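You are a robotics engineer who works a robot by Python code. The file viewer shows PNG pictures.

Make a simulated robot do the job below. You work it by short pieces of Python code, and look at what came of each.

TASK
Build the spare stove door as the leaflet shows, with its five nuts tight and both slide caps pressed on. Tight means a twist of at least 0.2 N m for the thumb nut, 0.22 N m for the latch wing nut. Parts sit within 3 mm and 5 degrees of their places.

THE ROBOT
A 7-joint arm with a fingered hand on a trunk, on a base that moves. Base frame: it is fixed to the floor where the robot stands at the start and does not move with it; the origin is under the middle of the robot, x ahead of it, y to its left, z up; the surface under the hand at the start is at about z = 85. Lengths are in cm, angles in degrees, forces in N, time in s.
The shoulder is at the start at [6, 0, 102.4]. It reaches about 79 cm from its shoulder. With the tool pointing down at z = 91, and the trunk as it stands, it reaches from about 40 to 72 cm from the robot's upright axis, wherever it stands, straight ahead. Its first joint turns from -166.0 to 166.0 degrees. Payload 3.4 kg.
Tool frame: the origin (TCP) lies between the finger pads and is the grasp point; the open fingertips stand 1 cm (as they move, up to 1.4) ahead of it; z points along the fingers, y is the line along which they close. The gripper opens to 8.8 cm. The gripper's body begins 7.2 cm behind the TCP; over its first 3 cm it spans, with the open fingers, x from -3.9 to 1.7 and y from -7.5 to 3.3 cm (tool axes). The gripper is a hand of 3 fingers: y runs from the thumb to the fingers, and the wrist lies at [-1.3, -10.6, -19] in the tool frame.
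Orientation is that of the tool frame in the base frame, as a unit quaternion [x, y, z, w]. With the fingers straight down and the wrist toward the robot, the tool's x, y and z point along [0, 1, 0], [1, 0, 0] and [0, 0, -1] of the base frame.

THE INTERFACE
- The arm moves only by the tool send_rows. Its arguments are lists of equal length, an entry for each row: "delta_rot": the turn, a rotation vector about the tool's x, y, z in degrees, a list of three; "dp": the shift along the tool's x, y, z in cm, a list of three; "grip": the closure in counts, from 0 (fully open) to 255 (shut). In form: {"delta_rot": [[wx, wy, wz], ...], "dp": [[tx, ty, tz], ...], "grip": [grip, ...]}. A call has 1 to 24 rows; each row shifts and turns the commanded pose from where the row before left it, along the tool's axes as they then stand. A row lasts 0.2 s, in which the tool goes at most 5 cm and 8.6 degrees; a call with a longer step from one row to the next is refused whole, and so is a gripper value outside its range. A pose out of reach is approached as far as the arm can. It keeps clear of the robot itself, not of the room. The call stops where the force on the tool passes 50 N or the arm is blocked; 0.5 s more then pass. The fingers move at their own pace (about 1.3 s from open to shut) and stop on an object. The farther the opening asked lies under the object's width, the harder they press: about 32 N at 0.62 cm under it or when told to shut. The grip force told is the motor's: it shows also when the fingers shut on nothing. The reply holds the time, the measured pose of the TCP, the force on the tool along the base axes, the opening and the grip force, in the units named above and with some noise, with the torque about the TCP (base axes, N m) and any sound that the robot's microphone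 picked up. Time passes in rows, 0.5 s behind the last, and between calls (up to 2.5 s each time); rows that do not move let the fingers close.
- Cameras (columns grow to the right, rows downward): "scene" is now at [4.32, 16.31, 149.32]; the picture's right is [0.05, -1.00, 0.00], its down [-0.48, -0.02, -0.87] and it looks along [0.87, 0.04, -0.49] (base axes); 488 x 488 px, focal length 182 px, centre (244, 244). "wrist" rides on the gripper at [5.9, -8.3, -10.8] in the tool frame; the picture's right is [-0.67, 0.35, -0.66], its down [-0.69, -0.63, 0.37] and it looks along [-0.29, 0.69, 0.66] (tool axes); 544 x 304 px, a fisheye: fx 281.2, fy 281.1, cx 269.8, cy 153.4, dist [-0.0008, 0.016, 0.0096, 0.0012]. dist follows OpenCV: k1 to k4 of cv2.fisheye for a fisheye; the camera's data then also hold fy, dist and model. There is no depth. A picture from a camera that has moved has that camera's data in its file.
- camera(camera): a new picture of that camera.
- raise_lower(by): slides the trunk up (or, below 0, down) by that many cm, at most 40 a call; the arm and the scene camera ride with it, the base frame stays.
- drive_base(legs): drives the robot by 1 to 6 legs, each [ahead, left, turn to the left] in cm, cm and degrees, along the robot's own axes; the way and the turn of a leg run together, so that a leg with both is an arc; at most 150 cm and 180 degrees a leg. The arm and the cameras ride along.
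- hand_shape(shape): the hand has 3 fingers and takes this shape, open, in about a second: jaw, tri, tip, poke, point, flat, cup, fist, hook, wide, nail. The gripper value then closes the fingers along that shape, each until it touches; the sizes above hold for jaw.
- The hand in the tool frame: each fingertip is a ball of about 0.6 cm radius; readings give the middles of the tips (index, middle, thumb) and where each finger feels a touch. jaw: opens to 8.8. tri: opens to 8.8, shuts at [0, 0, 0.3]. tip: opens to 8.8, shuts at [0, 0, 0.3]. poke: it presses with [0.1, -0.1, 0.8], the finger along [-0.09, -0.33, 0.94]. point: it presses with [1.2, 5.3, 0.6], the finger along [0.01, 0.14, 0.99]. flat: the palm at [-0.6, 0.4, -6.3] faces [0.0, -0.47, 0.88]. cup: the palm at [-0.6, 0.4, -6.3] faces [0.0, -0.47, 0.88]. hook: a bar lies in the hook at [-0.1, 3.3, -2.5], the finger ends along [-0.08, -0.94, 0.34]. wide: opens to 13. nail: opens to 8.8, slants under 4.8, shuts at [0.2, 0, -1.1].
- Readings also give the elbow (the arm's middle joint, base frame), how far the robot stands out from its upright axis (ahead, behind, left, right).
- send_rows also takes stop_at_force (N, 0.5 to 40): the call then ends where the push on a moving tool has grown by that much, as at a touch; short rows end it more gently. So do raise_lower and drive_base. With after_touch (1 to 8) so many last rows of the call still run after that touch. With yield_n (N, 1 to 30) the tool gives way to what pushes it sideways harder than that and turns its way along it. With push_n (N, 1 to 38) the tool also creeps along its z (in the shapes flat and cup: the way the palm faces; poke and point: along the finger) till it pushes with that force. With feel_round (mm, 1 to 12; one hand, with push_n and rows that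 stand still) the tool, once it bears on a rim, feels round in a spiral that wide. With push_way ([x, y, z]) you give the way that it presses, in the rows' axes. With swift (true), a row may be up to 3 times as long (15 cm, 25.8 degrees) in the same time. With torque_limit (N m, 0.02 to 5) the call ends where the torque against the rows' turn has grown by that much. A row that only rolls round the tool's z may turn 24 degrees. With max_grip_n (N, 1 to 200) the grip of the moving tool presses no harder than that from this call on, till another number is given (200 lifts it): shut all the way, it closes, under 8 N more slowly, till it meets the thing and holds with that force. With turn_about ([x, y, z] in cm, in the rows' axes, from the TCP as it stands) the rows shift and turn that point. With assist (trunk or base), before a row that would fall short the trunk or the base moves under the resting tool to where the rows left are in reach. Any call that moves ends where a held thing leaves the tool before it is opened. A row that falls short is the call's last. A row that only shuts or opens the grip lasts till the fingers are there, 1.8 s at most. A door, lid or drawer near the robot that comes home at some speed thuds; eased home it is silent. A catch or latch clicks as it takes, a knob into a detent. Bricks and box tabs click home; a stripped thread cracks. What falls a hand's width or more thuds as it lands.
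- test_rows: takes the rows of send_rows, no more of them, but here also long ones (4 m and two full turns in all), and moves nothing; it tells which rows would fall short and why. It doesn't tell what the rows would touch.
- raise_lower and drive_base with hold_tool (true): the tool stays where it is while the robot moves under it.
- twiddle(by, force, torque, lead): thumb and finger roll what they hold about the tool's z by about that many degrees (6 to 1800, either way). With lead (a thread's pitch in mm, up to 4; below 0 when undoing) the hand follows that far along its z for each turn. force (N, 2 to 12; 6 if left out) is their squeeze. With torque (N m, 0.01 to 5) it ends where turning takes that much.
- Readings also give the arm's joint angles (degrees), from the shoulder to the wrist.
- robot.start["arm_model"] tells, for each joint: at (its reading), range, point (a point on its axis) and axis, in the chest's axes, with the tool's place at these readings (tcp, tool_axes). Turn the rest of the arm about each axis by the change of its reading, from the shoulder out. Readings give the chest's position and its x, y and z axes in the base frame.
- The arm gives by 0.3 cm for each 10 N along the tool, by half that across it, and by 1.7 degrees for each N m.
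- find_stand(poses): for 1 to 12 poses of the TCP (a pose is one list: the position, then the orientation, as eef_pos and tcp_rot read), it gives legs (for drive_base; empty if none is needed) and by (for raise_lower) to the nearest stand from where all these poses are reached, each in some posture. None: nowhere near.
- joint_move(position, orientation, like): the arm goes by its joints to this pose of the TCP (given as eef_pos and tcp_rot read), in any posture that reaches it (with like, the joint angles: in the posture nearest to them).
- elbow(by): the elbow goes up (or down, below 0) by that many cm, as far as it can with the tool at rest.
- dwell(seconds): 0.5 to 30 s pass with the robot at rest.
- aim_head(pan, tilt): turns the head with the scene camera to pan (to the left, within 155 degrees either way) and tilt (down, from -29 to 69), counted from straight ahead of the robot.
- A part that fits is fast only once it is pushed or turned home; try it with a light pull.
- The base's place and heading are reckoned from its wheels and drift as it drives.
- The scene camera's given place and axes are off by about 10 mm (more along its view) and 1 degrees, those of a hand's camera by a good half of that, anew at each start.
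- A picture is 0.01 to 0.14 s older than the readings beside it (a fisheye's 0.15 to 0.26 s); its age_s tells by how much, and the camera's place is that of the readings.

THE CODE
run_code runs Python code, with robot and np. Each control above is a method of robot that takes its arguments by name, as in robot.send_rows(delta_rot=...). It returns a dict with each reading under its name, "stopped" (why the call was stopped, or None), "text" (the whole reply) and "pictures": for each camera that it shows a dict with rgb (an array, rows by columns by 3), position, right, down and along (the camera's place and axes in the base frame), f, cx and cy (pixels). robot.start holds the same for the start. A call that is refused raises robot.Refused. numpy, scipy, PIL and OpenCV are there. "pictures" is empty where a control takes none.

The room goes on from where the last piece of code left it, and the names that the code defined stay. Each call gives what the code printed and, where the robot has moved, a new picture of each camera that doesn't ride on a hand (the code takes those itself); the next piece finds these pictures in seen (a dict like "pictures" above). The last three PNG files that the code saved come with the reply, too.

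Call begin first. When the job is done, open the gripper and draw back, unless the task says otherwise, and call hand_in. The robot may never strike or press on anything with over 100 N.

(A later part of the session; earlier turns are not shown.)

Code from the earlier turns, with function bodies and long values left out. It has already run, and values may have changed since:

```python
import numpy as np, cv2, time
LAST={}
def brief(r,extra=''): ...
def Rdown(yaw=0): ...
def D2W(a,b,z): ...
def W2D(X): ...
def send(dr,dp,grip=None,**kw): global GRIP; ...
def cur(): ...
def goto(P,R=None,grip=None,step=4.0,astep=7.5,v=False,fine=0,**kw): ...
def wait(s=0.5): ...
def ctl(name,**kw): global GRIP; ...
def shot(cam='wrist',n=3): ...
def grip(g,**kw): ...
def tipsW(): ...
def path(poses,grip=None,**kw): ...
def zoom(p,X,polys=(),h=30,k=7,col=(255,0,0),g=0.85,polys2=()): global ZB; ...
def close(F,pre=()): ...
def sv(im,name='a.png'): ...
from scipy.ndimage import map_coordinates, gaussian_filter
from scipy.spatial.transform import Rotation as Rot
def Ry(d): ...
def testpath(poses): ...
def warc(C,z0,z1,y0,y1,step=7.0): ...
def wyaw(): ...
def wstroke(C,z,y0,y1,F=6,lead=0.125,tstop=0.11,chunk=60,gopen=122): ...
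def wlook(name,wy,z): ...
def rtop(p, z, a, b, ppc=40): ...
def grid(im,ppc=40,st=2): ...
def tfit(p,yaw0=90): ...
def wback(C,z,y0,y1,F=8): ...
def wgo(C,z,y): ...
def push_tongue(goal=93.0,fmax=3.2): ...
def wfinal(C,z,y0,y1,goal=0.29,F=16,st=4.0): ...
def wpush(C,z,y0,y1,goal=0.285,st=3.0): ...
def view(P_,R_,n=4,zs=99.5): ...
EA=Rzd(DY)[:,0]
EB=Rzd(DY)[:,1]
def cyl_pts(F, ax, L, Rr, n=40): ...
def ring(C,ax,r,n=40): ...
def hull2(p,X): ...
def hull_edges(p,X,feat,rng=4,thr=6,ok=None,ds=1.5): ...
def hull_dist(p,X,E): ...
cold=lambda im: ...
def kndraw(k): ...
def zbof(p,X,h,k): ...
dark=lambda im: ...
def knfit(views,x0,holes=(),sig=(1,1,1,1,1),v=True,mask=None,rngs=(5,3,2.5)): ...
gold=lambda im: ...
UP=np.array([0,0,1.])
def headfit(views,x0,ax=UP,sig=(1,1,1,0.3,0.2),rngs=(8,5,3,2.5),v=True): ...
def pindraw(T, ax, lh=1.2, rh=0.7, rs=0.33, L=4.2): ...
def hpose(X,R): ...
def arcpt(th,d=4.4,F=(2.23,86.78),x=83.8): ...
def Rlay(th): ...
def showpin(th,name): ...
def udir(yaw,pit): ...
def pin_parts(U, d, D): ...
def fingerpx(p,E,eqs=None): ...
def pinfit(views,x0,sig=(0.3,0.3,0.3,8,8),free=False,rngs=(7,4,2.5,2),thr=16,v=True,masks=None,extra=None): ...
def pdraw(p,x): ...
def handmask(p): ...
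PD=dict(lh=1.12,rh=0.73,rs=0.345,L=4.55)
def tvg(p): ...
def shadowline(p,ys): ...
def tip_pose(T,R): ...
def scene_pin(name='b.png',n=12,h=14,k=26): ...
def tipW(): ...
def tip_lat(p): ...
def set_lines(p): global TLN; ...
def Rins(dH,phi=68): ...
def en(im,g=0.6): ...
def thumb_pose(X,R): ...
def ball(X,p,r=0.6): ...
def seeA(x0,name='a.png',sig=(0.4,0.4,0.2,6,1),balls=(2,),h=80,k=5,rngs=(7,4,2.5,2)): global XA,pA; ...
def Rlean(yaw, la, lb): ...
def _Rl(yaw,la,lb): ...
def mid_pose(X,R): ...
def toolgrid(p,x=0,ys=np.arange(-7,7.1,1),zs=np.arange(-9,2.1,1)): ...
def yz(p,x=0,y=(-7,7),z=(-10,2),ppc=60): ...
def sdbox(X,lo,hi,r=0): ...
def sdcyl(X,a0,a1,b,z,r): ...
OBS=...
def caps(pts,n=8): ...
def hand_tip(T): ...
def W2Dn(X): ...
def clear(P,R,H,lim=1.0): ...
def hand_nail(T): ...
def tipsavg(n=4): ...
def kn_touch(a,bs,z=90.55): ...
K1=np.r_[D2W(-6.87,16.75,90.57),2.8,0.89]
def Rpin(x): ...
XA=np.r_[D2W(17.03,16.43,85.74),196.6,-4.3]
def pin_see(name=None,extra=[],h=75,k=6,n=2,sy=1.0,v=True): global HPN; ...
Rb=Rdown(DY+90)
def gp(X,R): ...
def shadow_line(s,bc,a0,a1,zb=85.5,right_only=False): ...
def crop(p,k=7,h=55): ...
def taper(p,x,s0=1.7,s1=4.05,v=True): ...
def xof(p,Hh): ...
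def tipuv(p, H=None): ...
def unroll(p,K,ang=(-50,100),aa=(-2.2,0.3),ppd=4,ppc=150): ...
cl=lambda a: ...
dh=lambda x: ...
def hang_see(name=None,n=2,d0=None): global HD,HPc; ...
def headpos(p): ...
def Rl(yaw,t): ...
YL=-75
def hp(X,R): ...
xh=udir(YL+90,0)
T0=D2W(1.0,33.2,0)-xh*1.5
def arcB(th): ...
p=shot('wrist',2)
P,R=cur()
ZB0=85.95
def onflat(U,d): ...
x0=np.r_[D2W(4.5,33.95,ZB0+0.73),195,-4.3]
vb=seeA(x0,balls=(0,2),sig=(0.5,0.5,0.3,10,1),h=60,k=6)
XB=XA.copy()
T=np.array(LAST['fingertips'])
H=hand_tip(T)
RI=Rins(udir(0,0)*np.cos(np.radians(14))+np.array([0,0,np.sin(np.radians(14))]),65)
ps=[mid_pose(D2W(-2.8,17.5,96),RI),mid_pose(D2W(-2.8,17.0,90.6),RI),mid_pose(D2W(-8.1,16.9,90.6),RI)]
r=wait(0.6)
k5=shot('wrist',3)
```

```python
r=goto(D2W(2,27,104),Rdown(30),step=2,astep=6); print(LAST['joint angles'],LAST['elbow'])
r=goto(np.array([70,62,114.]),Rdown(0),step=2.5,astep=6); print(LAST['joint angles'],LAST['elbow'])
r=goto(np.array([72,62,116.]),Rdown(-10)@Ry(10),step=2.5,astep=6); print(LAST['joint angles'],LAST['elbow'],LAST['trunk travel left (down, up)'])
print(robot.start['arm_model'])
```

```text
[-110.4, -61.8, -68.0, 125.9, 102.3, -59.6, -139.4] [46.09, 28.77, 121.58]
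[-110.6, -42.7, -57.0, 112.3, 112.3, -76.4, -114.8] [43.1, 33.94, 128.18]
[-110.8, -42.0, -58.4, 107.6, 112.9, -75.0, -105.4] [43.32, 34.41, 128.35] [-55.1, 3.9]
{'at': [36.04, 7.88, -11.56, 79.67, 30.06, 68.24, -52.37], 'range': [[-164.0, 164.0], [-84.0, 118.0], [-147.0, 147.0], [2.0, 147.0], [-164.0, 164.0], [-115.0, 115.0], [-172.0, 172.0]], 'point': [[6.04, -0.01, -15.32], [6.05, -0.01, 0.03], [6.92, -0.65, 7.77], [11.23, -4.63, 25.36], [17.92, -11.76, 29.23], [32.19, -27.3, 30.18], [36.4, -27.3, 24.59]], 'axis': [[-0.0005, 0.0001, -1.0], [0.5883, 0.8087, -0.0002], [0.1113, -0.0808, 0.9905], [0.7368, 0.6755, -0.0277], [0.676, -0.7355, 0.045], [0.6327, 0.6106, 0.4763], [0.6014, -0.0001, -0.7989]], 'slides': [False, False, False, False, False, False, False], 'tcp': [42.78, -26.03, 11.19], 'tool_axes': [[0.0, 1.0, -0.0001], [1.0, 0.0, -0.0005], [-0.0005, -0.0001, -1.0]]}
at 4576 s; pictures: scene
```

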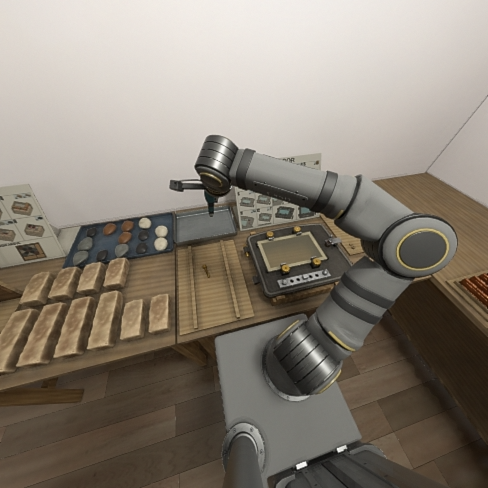

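```python
q=Rot.from_matrix(Rdown(10)).as_quat()
try:
    r=ctl('joint_move',position=[70.,55.,116.],orientation=[float(v) for v in q],like=[45,30,75,110,-68,70,60]); brief(r); print(LAST['joint angles'],LAST['elbow'])
except robot.Refused as e: print('refused',e)
```

```text
eef_pos=[69.98, 54.97, 116.03] tcp_rot=[0.643, 0.766, 0.002, 0.0] ft_force=[-0.2, -0.6, 0.0] torque=[0.01, -0.01, 0.01] finger_gap=2.79 finger_force=0.2   stops so far: 1
[84.6, 50.3, 129.2, 112.7, -62.0, 73.5, 42.4] [39.25, 29.95, 125.77]
at 4582 s; pictures: scene
```

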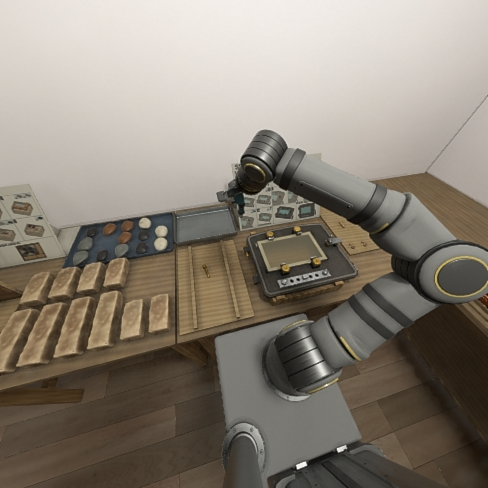

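```python
ps=[(D2W(1,21,106),Rdown(60)),(D2W(0,20,100),Rdown(92.8)),mid_pose(D2W(-2.8,17.5,96),RI),mid_pose(D2W(-2.8,17.0,90.6),RI)]
tx=testpath(ps); print(tx)
if tx.startswith('every'):
    for q in ps[:3]: r=goto(*q,step=2.5,astep=7)
    r=goto(*mid_pose(D2W(-2.8,17.3,92.5),RI),step=1,stop_at_force=2.5); r=wait(0.6); print(LAST['joint angles'],LAST['elbow'])
    k5=shot('wrist',3); sv(zoom(k5,K1[:3],kndraw(K1),h=70,k=6,g=0.7),'a.png')
```

```text
every row is in reach
fingertips at the last pose, as now bent (base frame): [[65.7, 52.3, 88.7], [67.4, 55.1, 92.6], [66.0, 50.7, 92.7]]
[32.7, 59.9, 72.0, 105.1, -65.8, 96.2, -16.7] [55.76, 39.13, 120.8]
at 4590 s; pictures: scene, a.png
```

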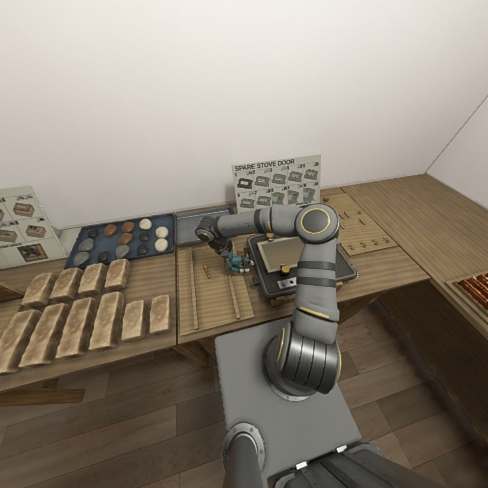

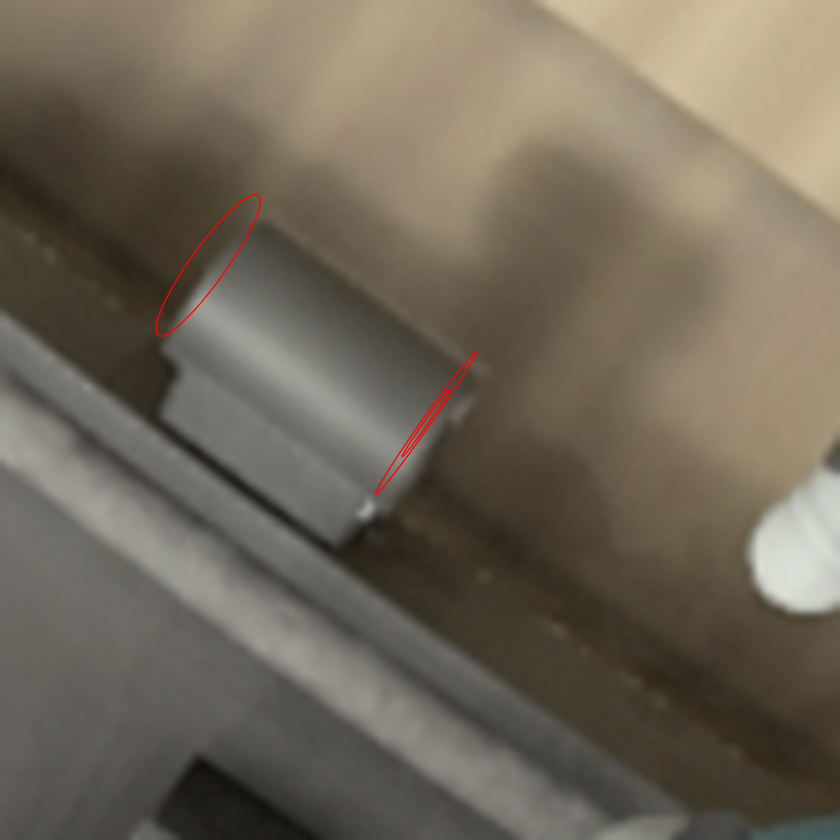

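```python
r=goto(*mid_pose(D2W(-2.8,16.9,90.6),RI),step=0.7,stop_at_force=2.5); r=wait(0.5)
def tipsavg(n=3):
    Cc=[wait(0.5).get('touch') for i in range(n)]; P,R=cur(); A=np.array(LAST['fingertips'])
    c=[np.mean([q[j] for q in Cc if q and q[j] is not None],0) if any(q and q[j] is not None for q in Cc) else None for j in range(3)]
    return W2Dn(P+A@R.T),[None if v is None else W2Dn(P+R@v) for v in c]
TK=kn_touch(-7.8,[16.6,16.85],z=90.58)
r=goto(*mid_pose(D2W(-2.8,17.1,90.7),RI),step=0.8,stop_at_force=2); r=wait(0.6); k6=shot('wrist',4)
K=knfit([k6],np.r_[D2W(-6.65,16.6,90.57),2.8,0.89],sig=(0.5,0.5,0.005,0.05,0.03)); print(W2D(K[:3]))
sv(zoom(k6,K[:3],kndraw(K),h=50,k=8,g=0.7),'a.png');sv(zoom(k6,K[:3],h=50,k=8,g=0.6),'b.png')
```

```text
16.6 ix [-7.86 16.97 89.46] th [-7.77 16.07 91.85] touch [array([-7.8 , 16.82, 89.79]), None, array([-7.78, 16.18, 91.37])] [-0.05, 0.13, 0.2] 1.28
16.85 ix [-7.85 17.32 89.49] th [-7.85 16.27 91.93] touch [array([-7.82, 17.11, 89.83]), None, array([-7.83, 16.39, 91.43])] [-0.08, -0.56, -0.23] 1.5
[61.88 50.9  90.57  2.8   0.89] [-0. -0.] [49]
[-6.85 16.48 90.57]
at 4608 s; pictures: scene, a.png, b.png
```

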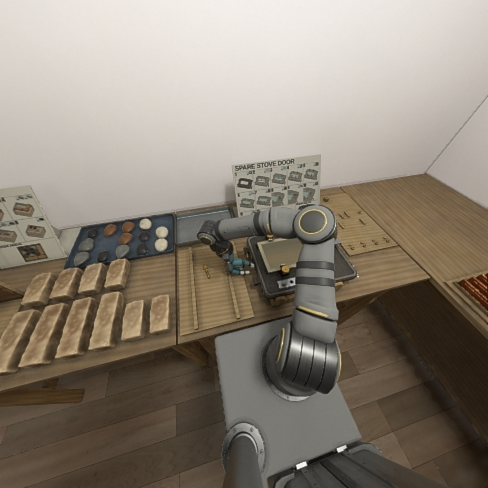

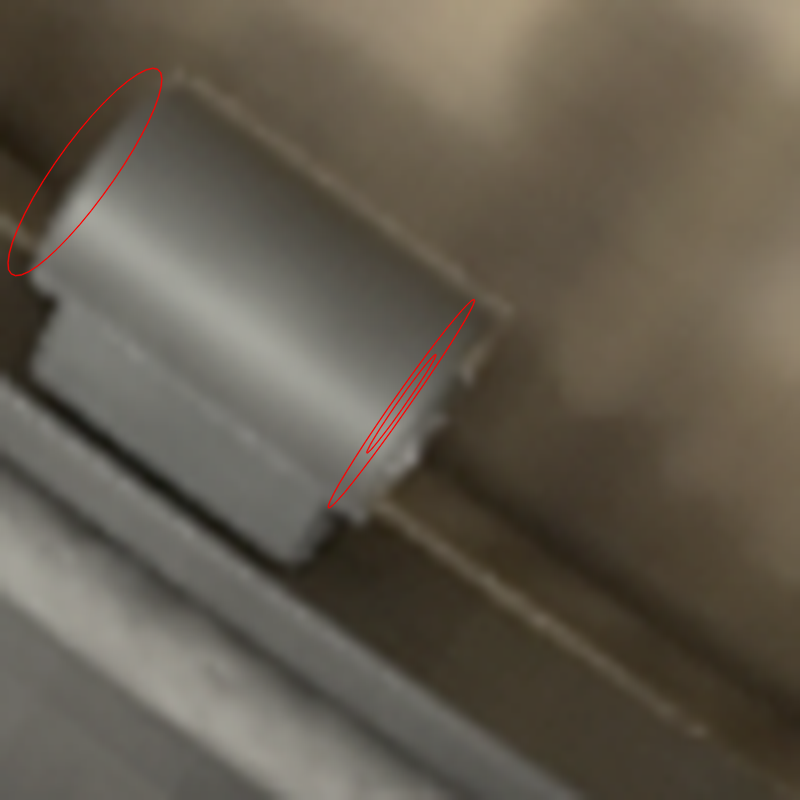

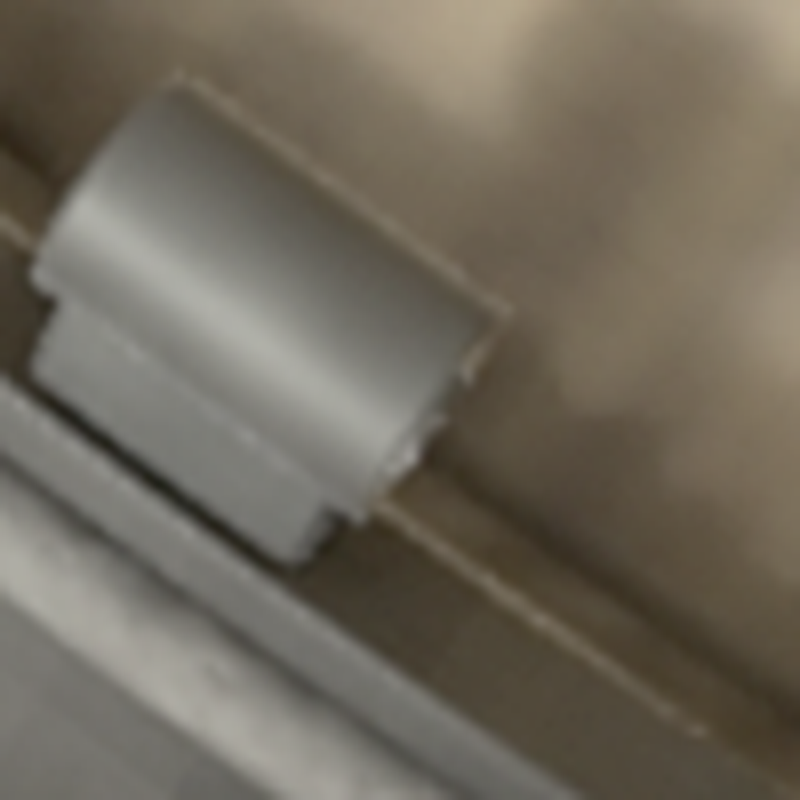

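```python
K1B=D2W(-6.62,16.56,90.62)
Rg=Rpin(XB); G=XB[:3]+udir(*XB[3:])*0.8
ps=[mid_pose(D2W(-2.5,17.5,96),RI),mid_pose(D2W(0,24,97),Rins(np.array([1.,0,0]),25)),(G+UP*6.5,Rg),(G-UP*1.1,Rg)]
tx=testpath(ps); print(tx)
if tx.startswith('every'):
    for q in ps[:3]: r=goto(*q,step=2,astep=7)
    r=ctl('hand_shape',shape='nail'); r=grip(205,max_grip_n=5); r=wait(0.5); TN=np.array(LAST['fingertips']); print(TN,LAST['finger_gap'],LAST['joint angles'])
    MID=np.array([0.17,0.0,-1.1])
    w1=seeA(XB,balls=(0,2),sig=(0.5,0.5,0.3,5,1),h=60,k=6)
    x,_=pinfit([vb,w1],XA,sig=(0.5,0.5,0.3,5,1),thr=10,masks=[handmask(vb),handmask(w1)],extra=onflat); print(W2D(x[:3]))
```

```text
every row is in reach
fingertips at the last pose, as now bent (base frame): [[70.7, 70.5, 85.2], [71.7, 68.4, 89.6], [71.8, 66.5, 85.2]]
[[ 0.2   1.55 -1.06]
 [-0.68 -0.19 -4.08]
 [ 0.13 -1.57 -1.13]] 1.85 [44.8, 84.8, 93.6, 102.2, -58.8, 64.4, -52.0]
pin [ 72.06  68.72  86.79 196.25  -4.28]   [(59, 128)]
U [ 4.18 33.78 86.79] head [ 4.73 33.91 86.84] tip [-0.23 32.73 86.45]
pin [ 72.07  68.76  86.71 195.98  -4.54]  [-0.2  0.2  0.1  0.1] [(63, 84), (59, 128)]
[ 4.2  33.82 86.71]
at 4617 s; pictures: scene, a.png
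```

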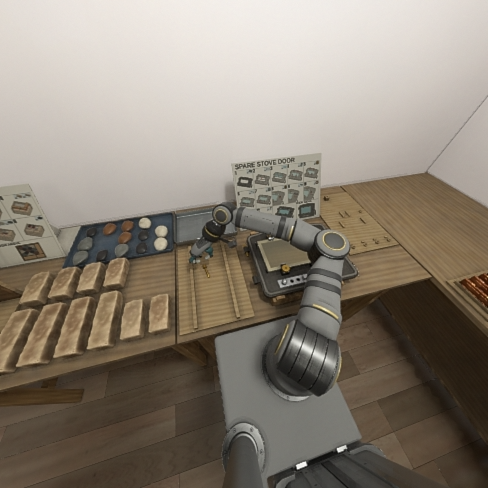

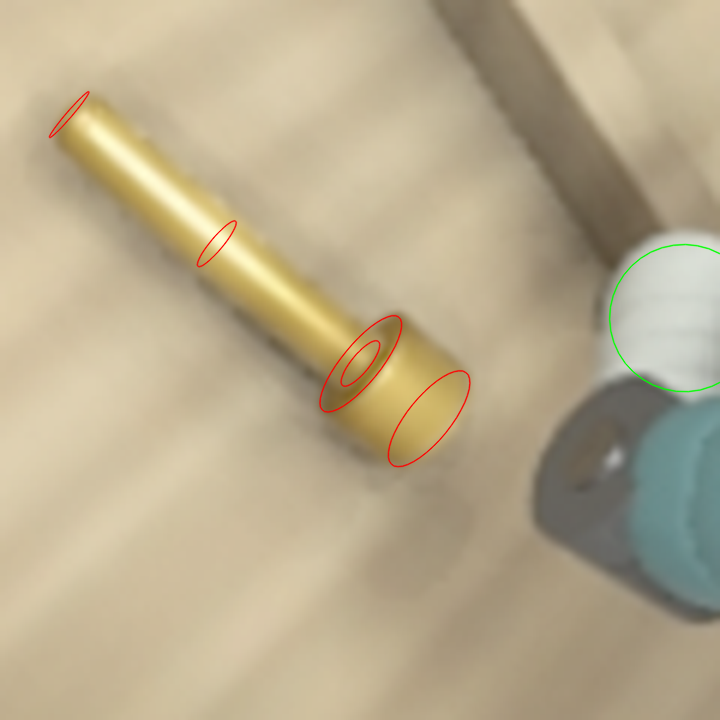

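```python
XB=x.copy(); XB[3]=196.1; XB[4]=-4.3; Rg=Rpin(XB); G=XB[:3]+udir(*XB[3:])*0.82
Pg,_=mid_pose(G,Rg)
r=goto(Pg+UP*2.2,Rg,step=1.0,stop_at_force=2.5); r=goto(Pg+UP*0.6,Rg,step=0.4,stop_at_force=2); r=wait(0.6); F0=np.array(LAST['mean force'])
w2=seeA(XB,balls=(0,2),sig=(0.3,0.3,0.1,1,1),h=60,k=7); P,R=cur(); print('U in tool',R.T@(XA[:3]-P))
for i in range(14):
    r=goto(cur()[0]-UP*(0.15 if i<3 else 0.06),Rg); 
    if i<2: continue
    r=wait(0.5); f=np.array(LAST['mean force'])-F0
    print(f.round(2),LAST.get('touch'),W2D(cur()[0]+cur()[1]@MID))
    if f[2]>0.9 or LAST.get('touch'): break
```

```text
pin [ 72.03  68.67  86.78 196.42  -4.24]   [(51, 158)]
U [ 4.15 33.74 86.78] head [ 4.7  33.87 86.82] tip [-0.26 32.67 86.45]
U in tool [-0.549 -0.073 -0.562]
[-0.11  0.5  -0.15] None [ 3.39 33.62 86.84]
[ 0.28 -0.07 -0.23] None [ 3.4  33.63 86.77]
[-0.1   0.09 -0.13] None [ 3.4  33.63 86.71]
[-0.13  0.3   0.17] None [ 3.41 33.63 86.65]
[-0.16  0.64  0.14] None [ 3.41 33.62 86.59]
[0.06 0.72 1.79] [[0.51, 1.15, -0.47], None, None] [ 3.43 33.63 86.53]
at 4628 s; pictures: scene, a.png
```

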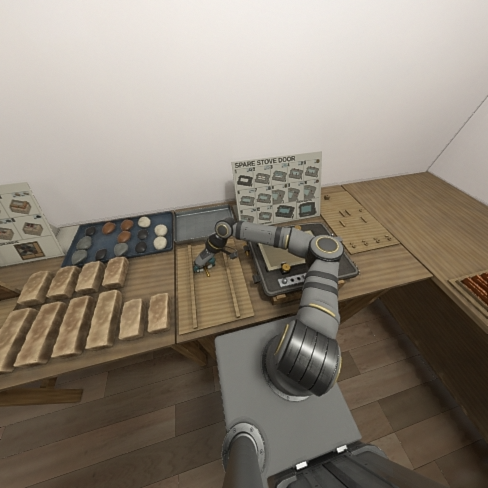

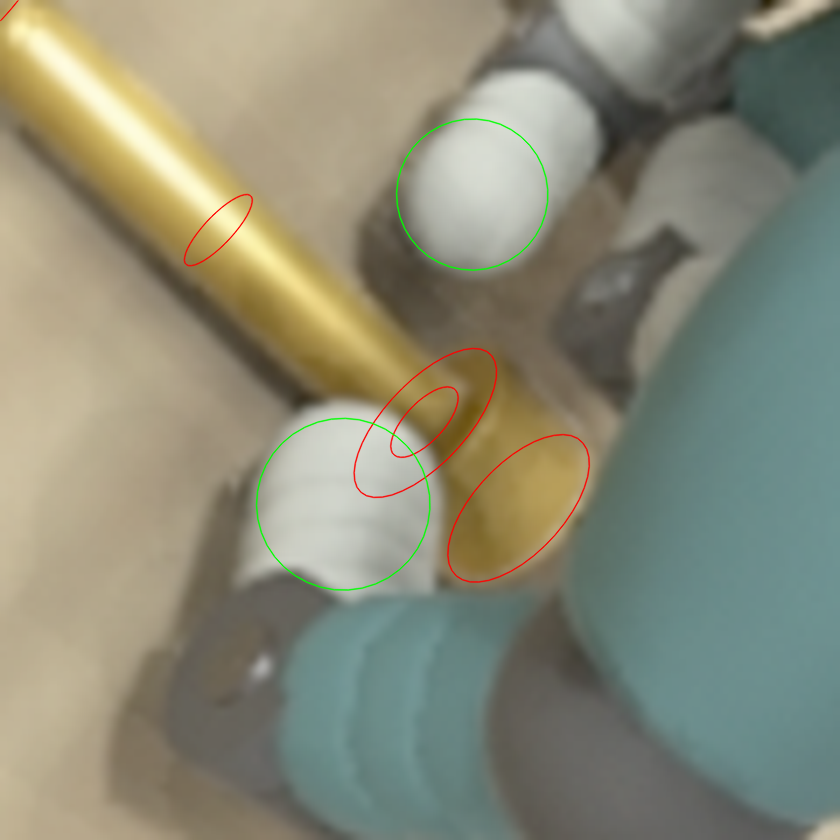

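```python
P,R=cur(); r=goto(P+UP*0.36,Rg,step=0.2); r=wait(0.5); print(W2D(cur()[0]+cur()[1]@MID))
r=close(5); print(LAST['fingertips'],np.array(LAST['mean force'])-F0)
P,R=cur(); r=goto(P+UP*0.8,Rg,step=0.3); brief(r)
HPN=(np.array([-0.55,-0.25,-0.7]),np.array([1.,0,0.05])/np.hypot(1,0.05)); PRI=[-0.24,-0.65,-1.6]
p,x=pin_see('a.png',n=2,sy=0.05)
if LAST['finger_gap']>0.06:
    r=goto(*gp(D2W(3.4,33,89.0),Rb),step=0.6,astep=3); r=wait(0.5); sB,x=pin_see(n=5,sy=0.05)
    im=rtop(sB,85.9,(-2.6,5.4),(30,37),50)
    sv(np.clip((im.astype(float)-40)*1.5,0,255),'b.png')
```

```text
[ 3.43 33.63 86.88]
 eef_pos=[71.54, 68.55, 85.66] tcp_rot=[-0.14, 0.989, 0.005, 0.036] ft_force=[0.1, -0.3, -0.1] torque=[0.0, -0.03, 0.02] finger_gap=0.35 finger_force=5.0   mean force: [0.06, 0.27, 0.25] | touch: [[0.26, 0.14, -1.03], -, [0.16, -0.57, -1.15]] | stops so far: 1
[[0.27, 0.5, -1.11], [-0.7, -0.37, -4.68], [0.27, -1.09, -1.28]] [0.   0.49 0.22]
 eef_pos=[71.53, 68.58, 86.5] tcp_rot=[-0.14, 0.989, 0.005, 0.036] ft_force=[0.0, -0.3, 0.2] torque=[-0.03, 0.0, 0.03] finger_gap=0.35 finger_force=4.7   touch: [[0.28, 0.12, -1.1], -, [0.27, -0.66, -1.06]] | joints allow a turn about the tool's z of: [40.0, -130.0] | stops so far: 1
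t 4631.8 tip [-0.14 32.5  86.93] | tool: U [-0.6  -0.13 -0.84] tip [ 3.94 -0.26 -0.65] yaw,pitch [-1.6  2.4] 0.35 [[0.28, 0.12, -1.1], None, [0.27, -0.66, -1.06]]
t 4633.8 tip [-0.25 33.04 88.92] | tool: U [-0.61 -0.15 -0.82] tip [ 3.94 -0.27 -0.63] yaw,pitch [-1.6  2.4] 0.35 [[0.25, 0.16, -1.05], None, [0.32, -0.59, -1.07]]
at 4634 s; pictures: scene, a.png, b.png
```

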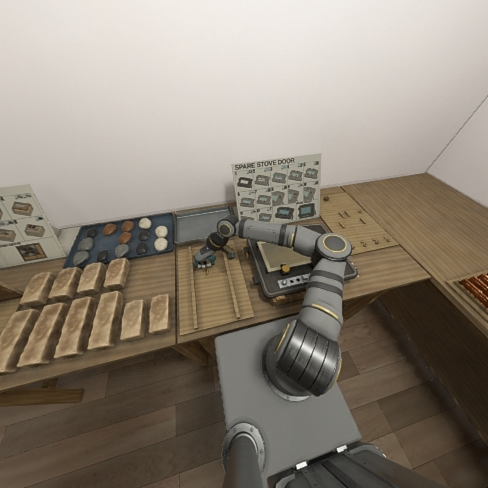

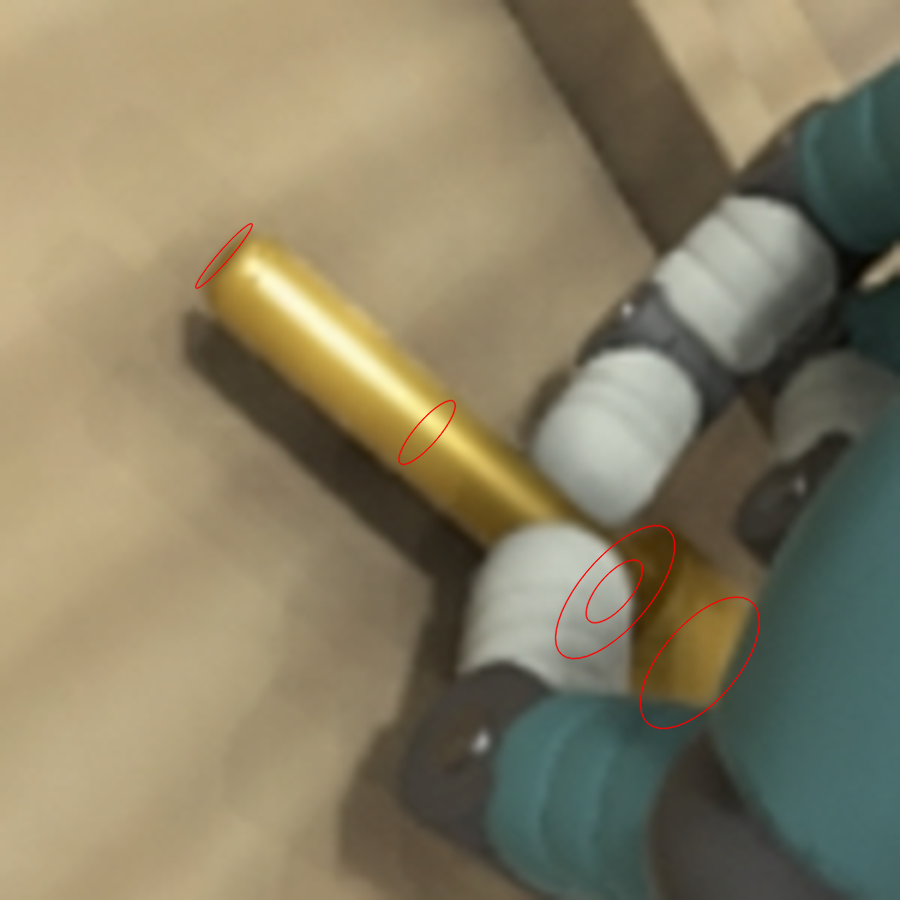

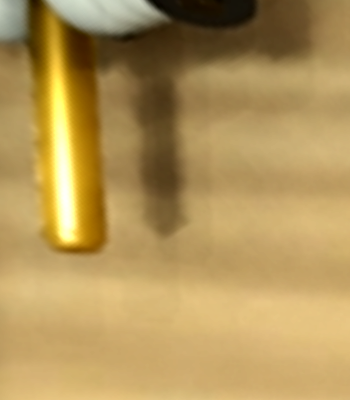

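```python
def shadow2(s,zb,ar,bc,a0,a1):
    im=rtop(s,zb,ar,(30,37),50).astype(float).sum(-1); im=np.log(gaussian_filter(im,(4,1.5))); out=[]
    for a in np.arange(a0,a1,0.1):
        row=im[int((ar[1]-a)*50)]; c=int((37-bc)*50); g=np.gradient(row)
        def cen(lo,hi,sg):
            w=sg*g[lo:hi]; j=np.argmax(w); w=np.clip(w-0.5*w[j],0,None); return lo+(w*np.arange(len(w))).sum()/w.sum()
        out.append((a,37-((cen(c+3,c+34,1)+cen(c-34,c-3,-1))/2+.5)/50))
    o=np.array(out); c=np.polyfit(o[:,0],o[:,1],1); return np.degrees(np.arctan(c[0])),np.polyval(c,2.4),(o[:,1]-np.polyval(c,o[:,0])).std()
print(shadow2(sB,85.9,(-2.6,5.4),33.8,1.1,3.9))
def pin_see(name=None,extra=[],h=75,k=6,n=2,sy=0.05,v=True):
    global HPN
    p=shot('wrist',n); P,R=cur(); U=P+R@HPN[0]; d=R@HPN[1]
    x0=np.r_[U,np.degrees(np.arctan2(d[1],d[0])),np.degrees(np.arcsin(d[2]))]
    def ex(U,d):
        c=R.T@(U+0.85*d-P); dd=R.T@d
        return np.array([(c[1]-PRI[0])/0.02]*4+[(c[2]-PRI[1])/0.15,(np.degrees(np.arcsin(dd[1]))-PRI[2])/sy])
    x,_=pinfit([p],x0,sig=(0.5,0.5,0.5,20,20),masks=[handmask(p)],extra=ex,v=False,rngs=(6,4,2.5,2))
    U,d=x[:3],udir(x[3],x[4]); HPN=(R.T@(U-P),R.T@d)
    if v: print('t',LAST['clock'],'tip',W2D(U+d*PD['L']),'| tool: grip',(HPN[0]+0.85*HPN[1]).round(2),'tip',(HPN[0]+HPN[1]*PD['L']).round(2),'yaw,pitch',np.degrees(np.arcsin(HPN[1][1:])).round(1),LAST['finger_gap'],LAST.get('touch'))
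    if name: sv(zoom(p,U+d*2,pdraw(p,x)+extra,h=h,k=k),name)
    return p,x
PRI=[-0.24,-0.95,0]
for yw in (0,-3):
    PRI[2]=yw; p,x=pin_see(n=3)
RI3=Rins(HPN[1],65); HNc=hand_nail(np.array(LAST['fingertips']))
ps=[tip_pose(D2W(-2,28,93),Rins(HPN[1],10)),tip_pose(D2W(-5.5,21.5,93.7),RI3),tip_pose(D2W(-5.6,17,93.0),RI3),tip_pose(K1B+EA*0.6,RI3),tip_pose(K1B-EA*2.6,RI3)]
print([clear(*q,HNc,1.0) for q in ps],testpath(ps))
```

```text
(np.float64(3.5385563167747627), np.float64(33.81011818312459), np.float64(0.014708274659293814))
t 4633.8 tip [-0.25 33.08 88.88] | tool: grip [ 0.25 -0.24 -0.87] tip [ 3.94 -0.24 -0.59] yaw,pitch [-0.   4.4] 0.35 [[0.25, 0.16, -1.05], None, [0.32, -0.59, -1.07]]
t 4633.8 tip [-0.28 32.88 89.13] | tool: grip [ 0.27 -0.24 -0.88] tip [ 3.97 -0.44 -0.84] yaw,pitch [-3.   0.6] 0.35 [[0.25, 0.16, -1.05], None, [0.32, -0.59, -1.07]]
[{}, {}, {}, {'th-door': 0.59}, {'th-door': 0.59}] every row is in reach
fingertips at the last pose, as now bent (base frame): [[63.2, 51.5, 90.1], [64.0, 54.5, 92.3], [63.2, 51.0, 91.5]]
at 4634 s; pictures: scene
```

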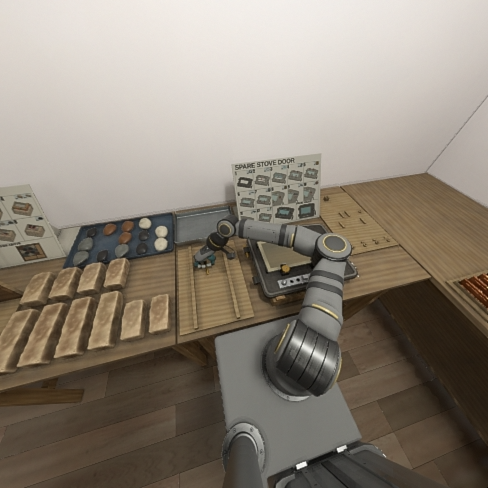

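```python
PRI[2]=-3.0
r=goto(*ps[0],step=1.2,astep=4); r=goto(*ps[1],step=1.2,astep=5); r=wait(0.5); p,x=pin_see(n=2)
if LAST['finger_gap']>0.03:
    RI3=Rins(HPN[1],65)
    r=goto(*tip_pose(D2W(-5.7,16.8,92.8),RI3),step=1.0); r=goto(*tip_pose(K1B+EA*0.6,RI3),step=0.5); r=wait(0.6); brief(r); print(LAST['joint angles'],LAST['fingertips'])
    p,x=pin_see(n=3)
    K=knfit([p],np.r_[K1B,2.8,0.89],sig=(0.15,0.15,0.005,0.01,0.01),mask=lambda p,E:hull_dist(p,pin_parts(x[:3],udir(*x[3:]),PD)[1],E)<4); print('knuckle',W2D(K[:3]))
    sv(zoom(p,K[:3]+EA*0.8,pdraw(p,x),h=80,k=6,g=0.75,polys2=kndraw(K)),'a.png'); sv(zoom(p,K[:3]+EA*0.3,h=55,k=8,g=0.6),'b.png')
```

```text
t 4638.6 tip [-5.4  21.54 93.76] | tool: grip [ 0.29 -0.24 -0.9 ] tip [ 3.98 -0.43 -0.84] yaw,pitch [-3.   0.9] 0.37 [[0.31, 0.06, -1.01], None, [0.36, -0.55, -1.07]]
 eef_pos=[66.6, 50.47, 89.86] tcp_rot=[0.007, 0.845, -0.534, 0.018] ft_force=[0.4, 0.1, -0.2] torque=[0.04, -0.03, 0.0] finger_gap=0.37 finger_force=5.1   mean force: [-0.13, 0.12, -0.61] | touch: [[0.32, 0.13, -0.96], -, [0.35, -0.64, -1.09]] | stops so far: 1
[36.2, 55.1, 70.1, 115.9, -74.7, 85.2, -17.6] [[0.27, 0.5, -1.11], [-0.7, -0.37, -4.68], [0.17, -0.95, -1.18]]
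t 4641.9 tip [-6.04 16.55 90.56] | tool: grip [ 0.29 -0.24 -0.89] tip [ 3.99 -0.43 -0.82] yaw,pitch [-3.  1.] 0.37 [[0.32, 0.13, -0.96], None, [0.35, -0.64, -1.09]]
[62.08 50.85 90.62  2.8   0.89] [-0.  0.] [70]
knuckle [-6.65 16.42 90.62]
at 4642 s; pictures: scene, a.png, b.png
```

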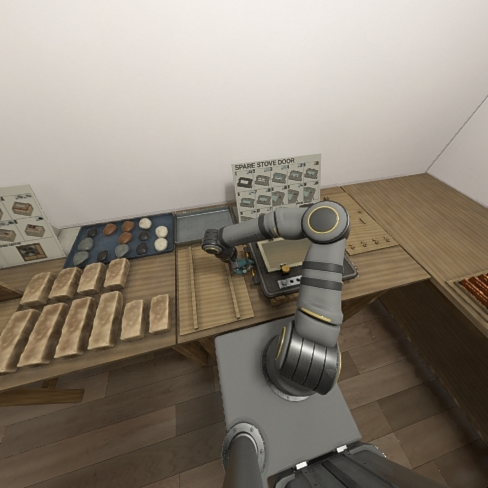

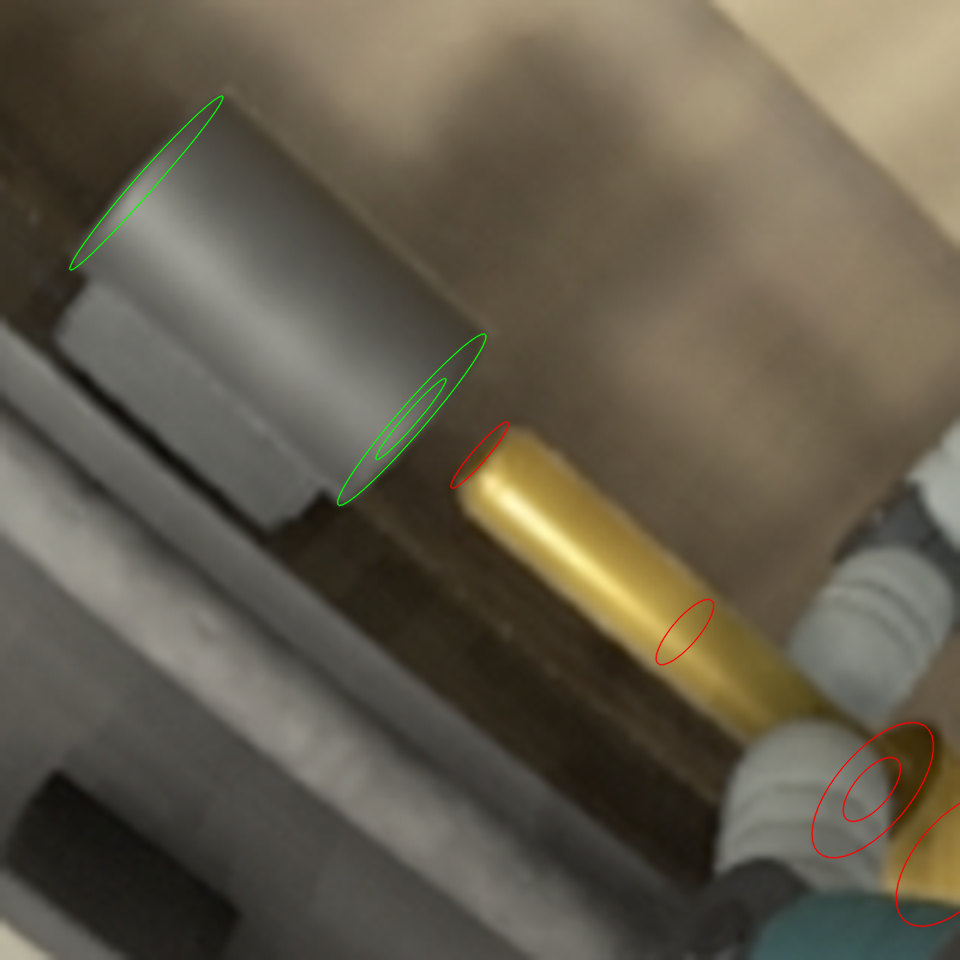

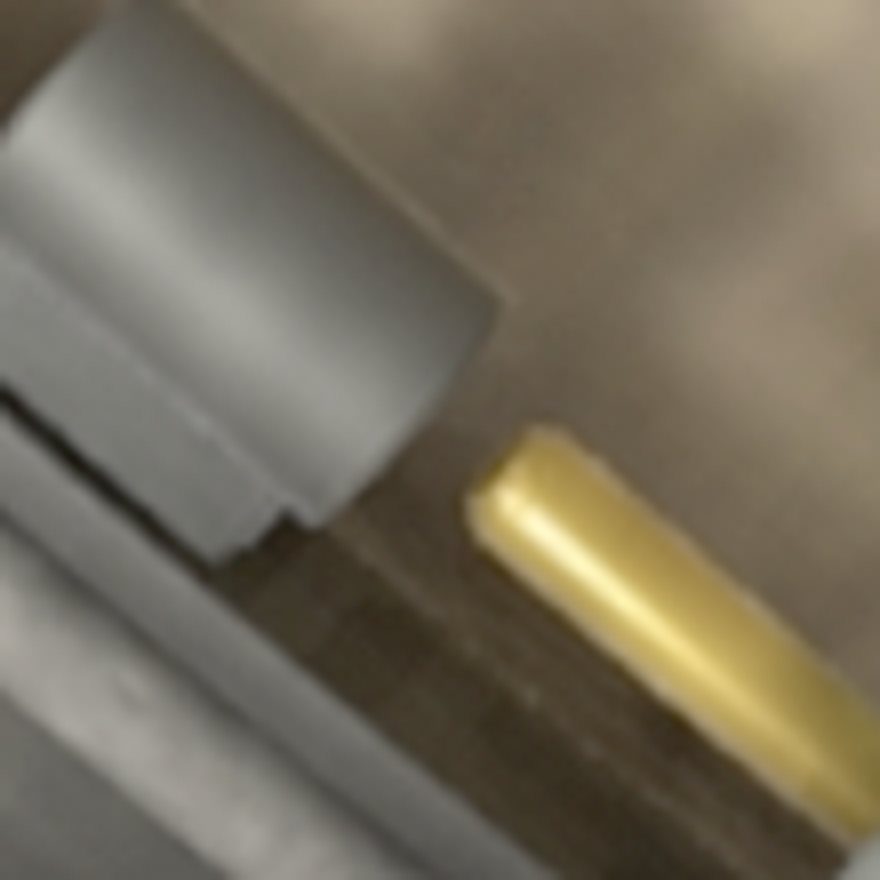

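```python
KB=D2W(-6.65,16.45,90.62)
r=goto(*tip_pose(KB+EA*0.35,RI3),step=0.2); r=wait(0.5); F0=np.array(LAST['mean force']); P1,R=cur(); print(W2D(tipW()))
r=goto(P1-EA*1.35,R,step=0.1,stop_at_force=1.8); brief(r); r=wait(0.5); print((np.array(LAST['mean force'])-F0).round(2),W2D(tipW()),LAST['finger_gap'])
p=shot('wrist',3); sv(zoom(p,KB+EA*0.8,pdraw(p,xof(p,HPN)),h=75,k=6,g=0.65),'a.png')
```

```text
[-6.3  16.47 90.61]
 eef_pos=[64.98, 50.37, 89.99] tcp_rot=[0.006, 0.845, -0.534, 0.018] ft_force=[-0.8, -0.2, -0.7] torque=[-0.01, 0.01, 0.01] finger_gap=0.18 finger_force=4.8   touch: [[0.12, 0.07, -0.85], -, [0.26, -0.63, -1.1]] | joints allow a turn about the tool's z of: [260.0, -150.0] | stops so far: 1
[-0.09  0.75  0.26] [-7.68 16.48 90.61] 0.18
at 4647 s; pictures: scene, a.png
```

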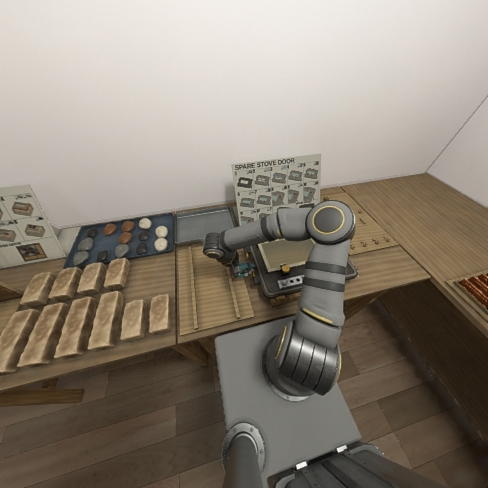

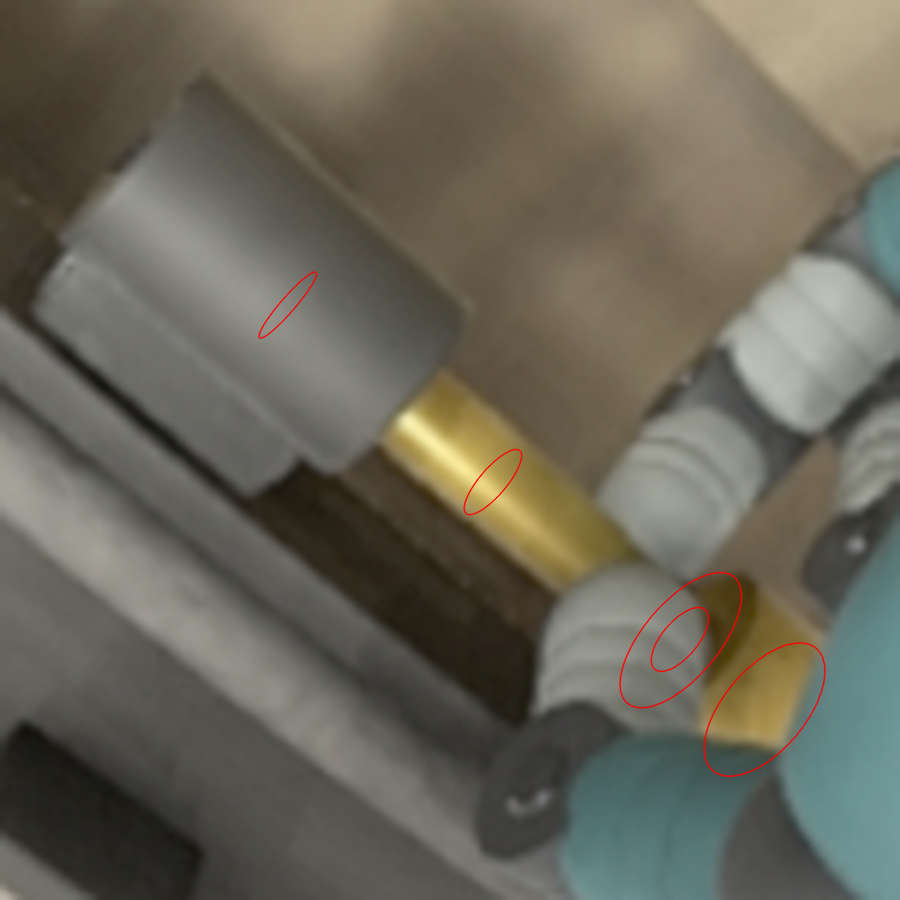

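```python
r=goto(P1-EA*3.05,R,step=0.17,stop_at_force=3.0); brief(r); r=wait(0.5); print((np.array(LAST['mean force'])-F0).round(2),W2D(tipW()),LAST['finger_gap'])
p=shot('wrist',3); sv(zoom(p,KB+EA*0.5,pdraw(p,xof(p,HPN)),h=75,k=6,g=0.65),'a.png')
if W2D(tipW())[0]<-9.0:
    P2,R=cur()
    r=send([[0,0,0]]*2,[[0,0,0]]*2,[220,188]); r=wait(0.6); print(LAST['finger_gap'],LAST.get('touch'))
    r=goto(P2+EA*3.3,R,step=0.4,stop_at_force=2.0); brief(r)
    p=shot('wrist',3); x,_=pinfit([p],np.r_[KB+EA*1.9,182.8,0],sig=(0.6,0.05,0.02,1,1),masks=[handmask(p)]); print('U',W2D(x[:3]),'tips',[W2D(t) for t in tipsW()])
    sv(zoom(p,KB+EA*1.5,pdraw(p,x),h=75,k=6,g=0.65),'b.png')
```

```text
eef_pos=[63.33, 50.15, 90.08] tcp_rot=[0.007, 0.843, -0.538, 0.017] ft_force=[0.2, -0.8, 0.0] torque=[0.04, -0.03, 0.02] finger_gap=0.18 finger_force=5.2   touch: [[0.21, -0.01, -0.89], -, [0.17, -0.6, -0.99]] | joints allow a turn about the tool's z of: [260.0, -150.0] | stops so far: 1
[0.25 0.88 0.42] [-9.37 16.46 90.62] 0.18
2.3 None
 eef_pos=[66.76, 50.58, 90.05] tcp_rot=[0.008, 0.843, -0.538, 0.017] ft_force=[0.1, 0.0, -0.2] torque=[-0.02, -0.01, -0.01] finger_gap=2.3 finger_force=0.1   joints allow a turn about the tool's z of: [260.0, -140.0] | stops so far: 1
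pin [ 64.    51.07  90.6  182.65   1.37]   [(86, 58)]
U [-4.72 16.55 90.6 ] tips [array([-2.11, 17.43, 88.81]), array([-1.21, 19.26, 92.05]), array([-2.29, 15.97, 92.1 ])]
at 4654 s; pictures: scene, a.png, b.png
```

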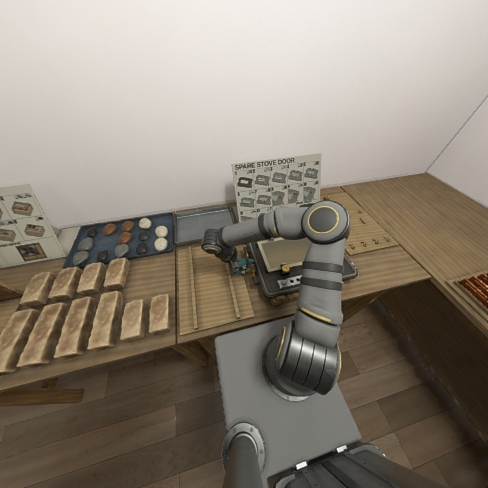

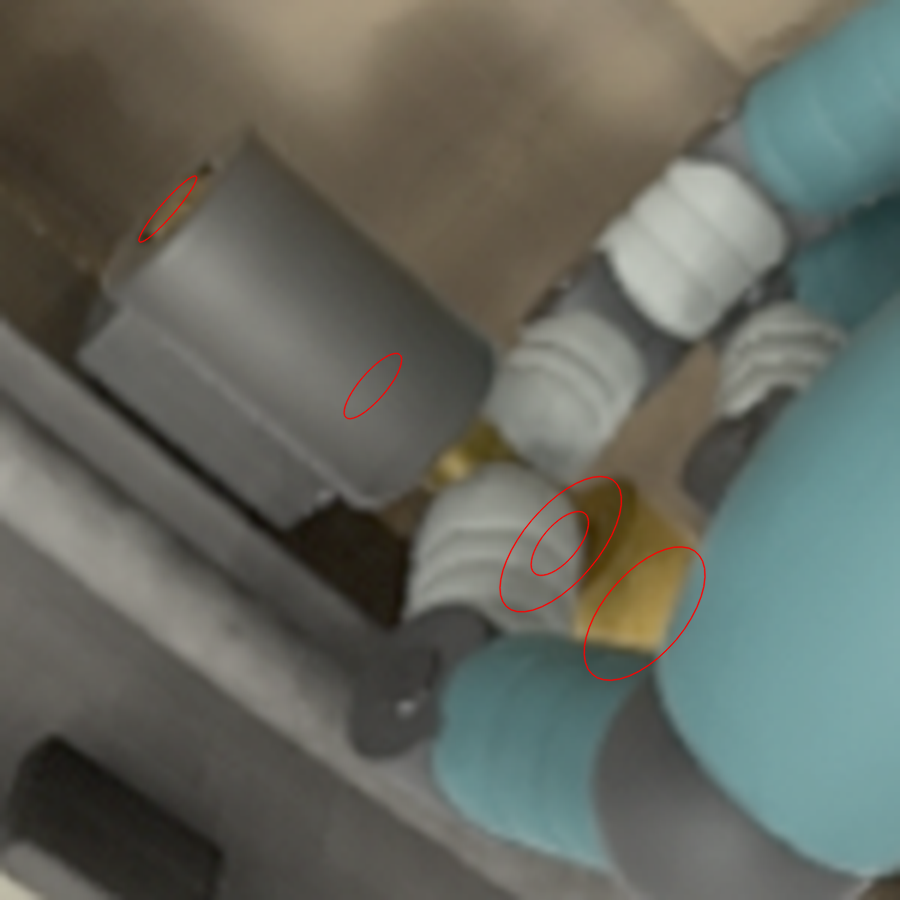

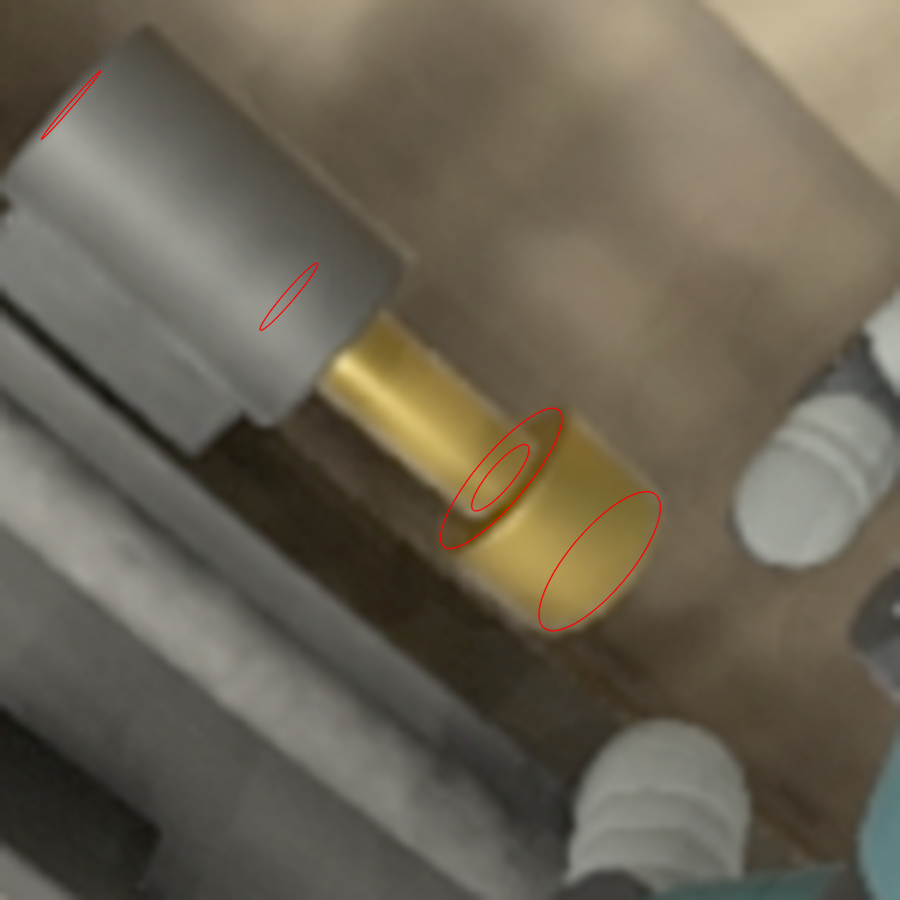

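```python
r=close(8); T=np.array(LAST['fingertips']); MID=(T[0]+T[2])/2; F0=np.array(LAST['mean force']); print(W2D(cur()[0]+R@MID))
Ps,_=mid_pose(D2W(-2.3,16.7,90.6),R)
r=goto(Ps,R,step=0.3)
r=goto(Ps-EA*2.0,R,step=0.2,stop_at_force=4.0); brief(r); r=wait(0.5); print((np.array(LAST['mean force'])-F0).round(2),W2D(cur()[0]+R@MID))
if not r.get('stopped'):
    r=goto(Ps-EA*3.2,R,step=0.08,stop_at_force=4.0); brief(r); r=wait(0.5); print((np.array(LAST['mean force'])-F0).round(2),W2D(cur()[0]+R@MID))
p=shot('wrist',3); sv(zoom(p,KB-EA*0.5,h=75,k=6,g=0.65),'a.png')
P,R=cur(); r=goto(P+EA*1.2,R,step=0.3); r=goto(P+EA*1.5+UP*3+EB*1,R,step=1.0); r=goto(P+EA*4.2+UP*4+EB*1,R,step=1.0); r=wait(0.6)
p=shot('wrist',3); sv(zoom(p,KB-EA*0.8,h=60,k=7,g=0.65),'b.png')
```

```text
eef_pos=[66.75, 50.58, 90.05] tcp_rot=[0.008, 0.843, -0.538, 0.017] ft_force=[-0.2, 0.6, 0.1] torque=[-0.01, -0.02, 0.01] finger_gap=0.02 finger_force=7.9   mean force: [-0.02, 0.05, 0.19] | stops so far: 1
[-2.41 16.77 90.72]
 eef_pos=[64.85, 50.33, 90.0] tcp_rot=[0.002, 0.843, -0.538, 0.021] ft_force=[-0.4, -0.2, -0.2] torque=[0.01, -0.04, 0.0] finger_gap=0.02 finger_force=7.6   joints allow a turn about the tool's z of: [260.0, -150.0] | stops so far: 1
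[ 0.3  -0.17 -0.01] [-4.31 16.7  90.61]
goto eef_pos=[64.08, 50.28, 89.88] tcp_rot=[0.003, 0.843, -0.538, 0.02] ft_force=[2.2, 0.0, 0.5] torque=[-0.01, 0.02, 0.0] finger_gap=0.02 finger_force=8.0 STOP: stopped in row 12: the force on the tool changed by as much as was asked; the commanded pose now lies on the row's line, as far along as the tool got joints allow a turn about the tool's z of: [260.0, -150.0] | stops so far: 1 | stopped in row 12: the force on the tool changed by as much as was asked; the commanded pose now lies on the row's line, as far along as the tool got
 eef_pos=[64.08, 50.28, 89.88] tcp_rot=[0.003, 0.843, -0.538, 0.02] ft_force=[2.2, 0.0, 0.5] torque=[-0.01, 0.02, 0.0] finger_gap=0.02 finger_force=8.0 STOP: stopped in row 12: the force on the tool changed by as much as was asked; the commanded pose now lies on the row's line, as far along as the tool got joints allow a turn about the tool's z of: [260.0, -150.0] | stops so far: 1 | stopped in row 12: the force on the tool changed by as much as was asked; the commanded pose now lies on the row's line, as far along as the tool got
[ 2.46 -0.29 -0.04] [-4.95 16.74 90.49]
at 4668 s; pictures: scene, a.png, b.png
```

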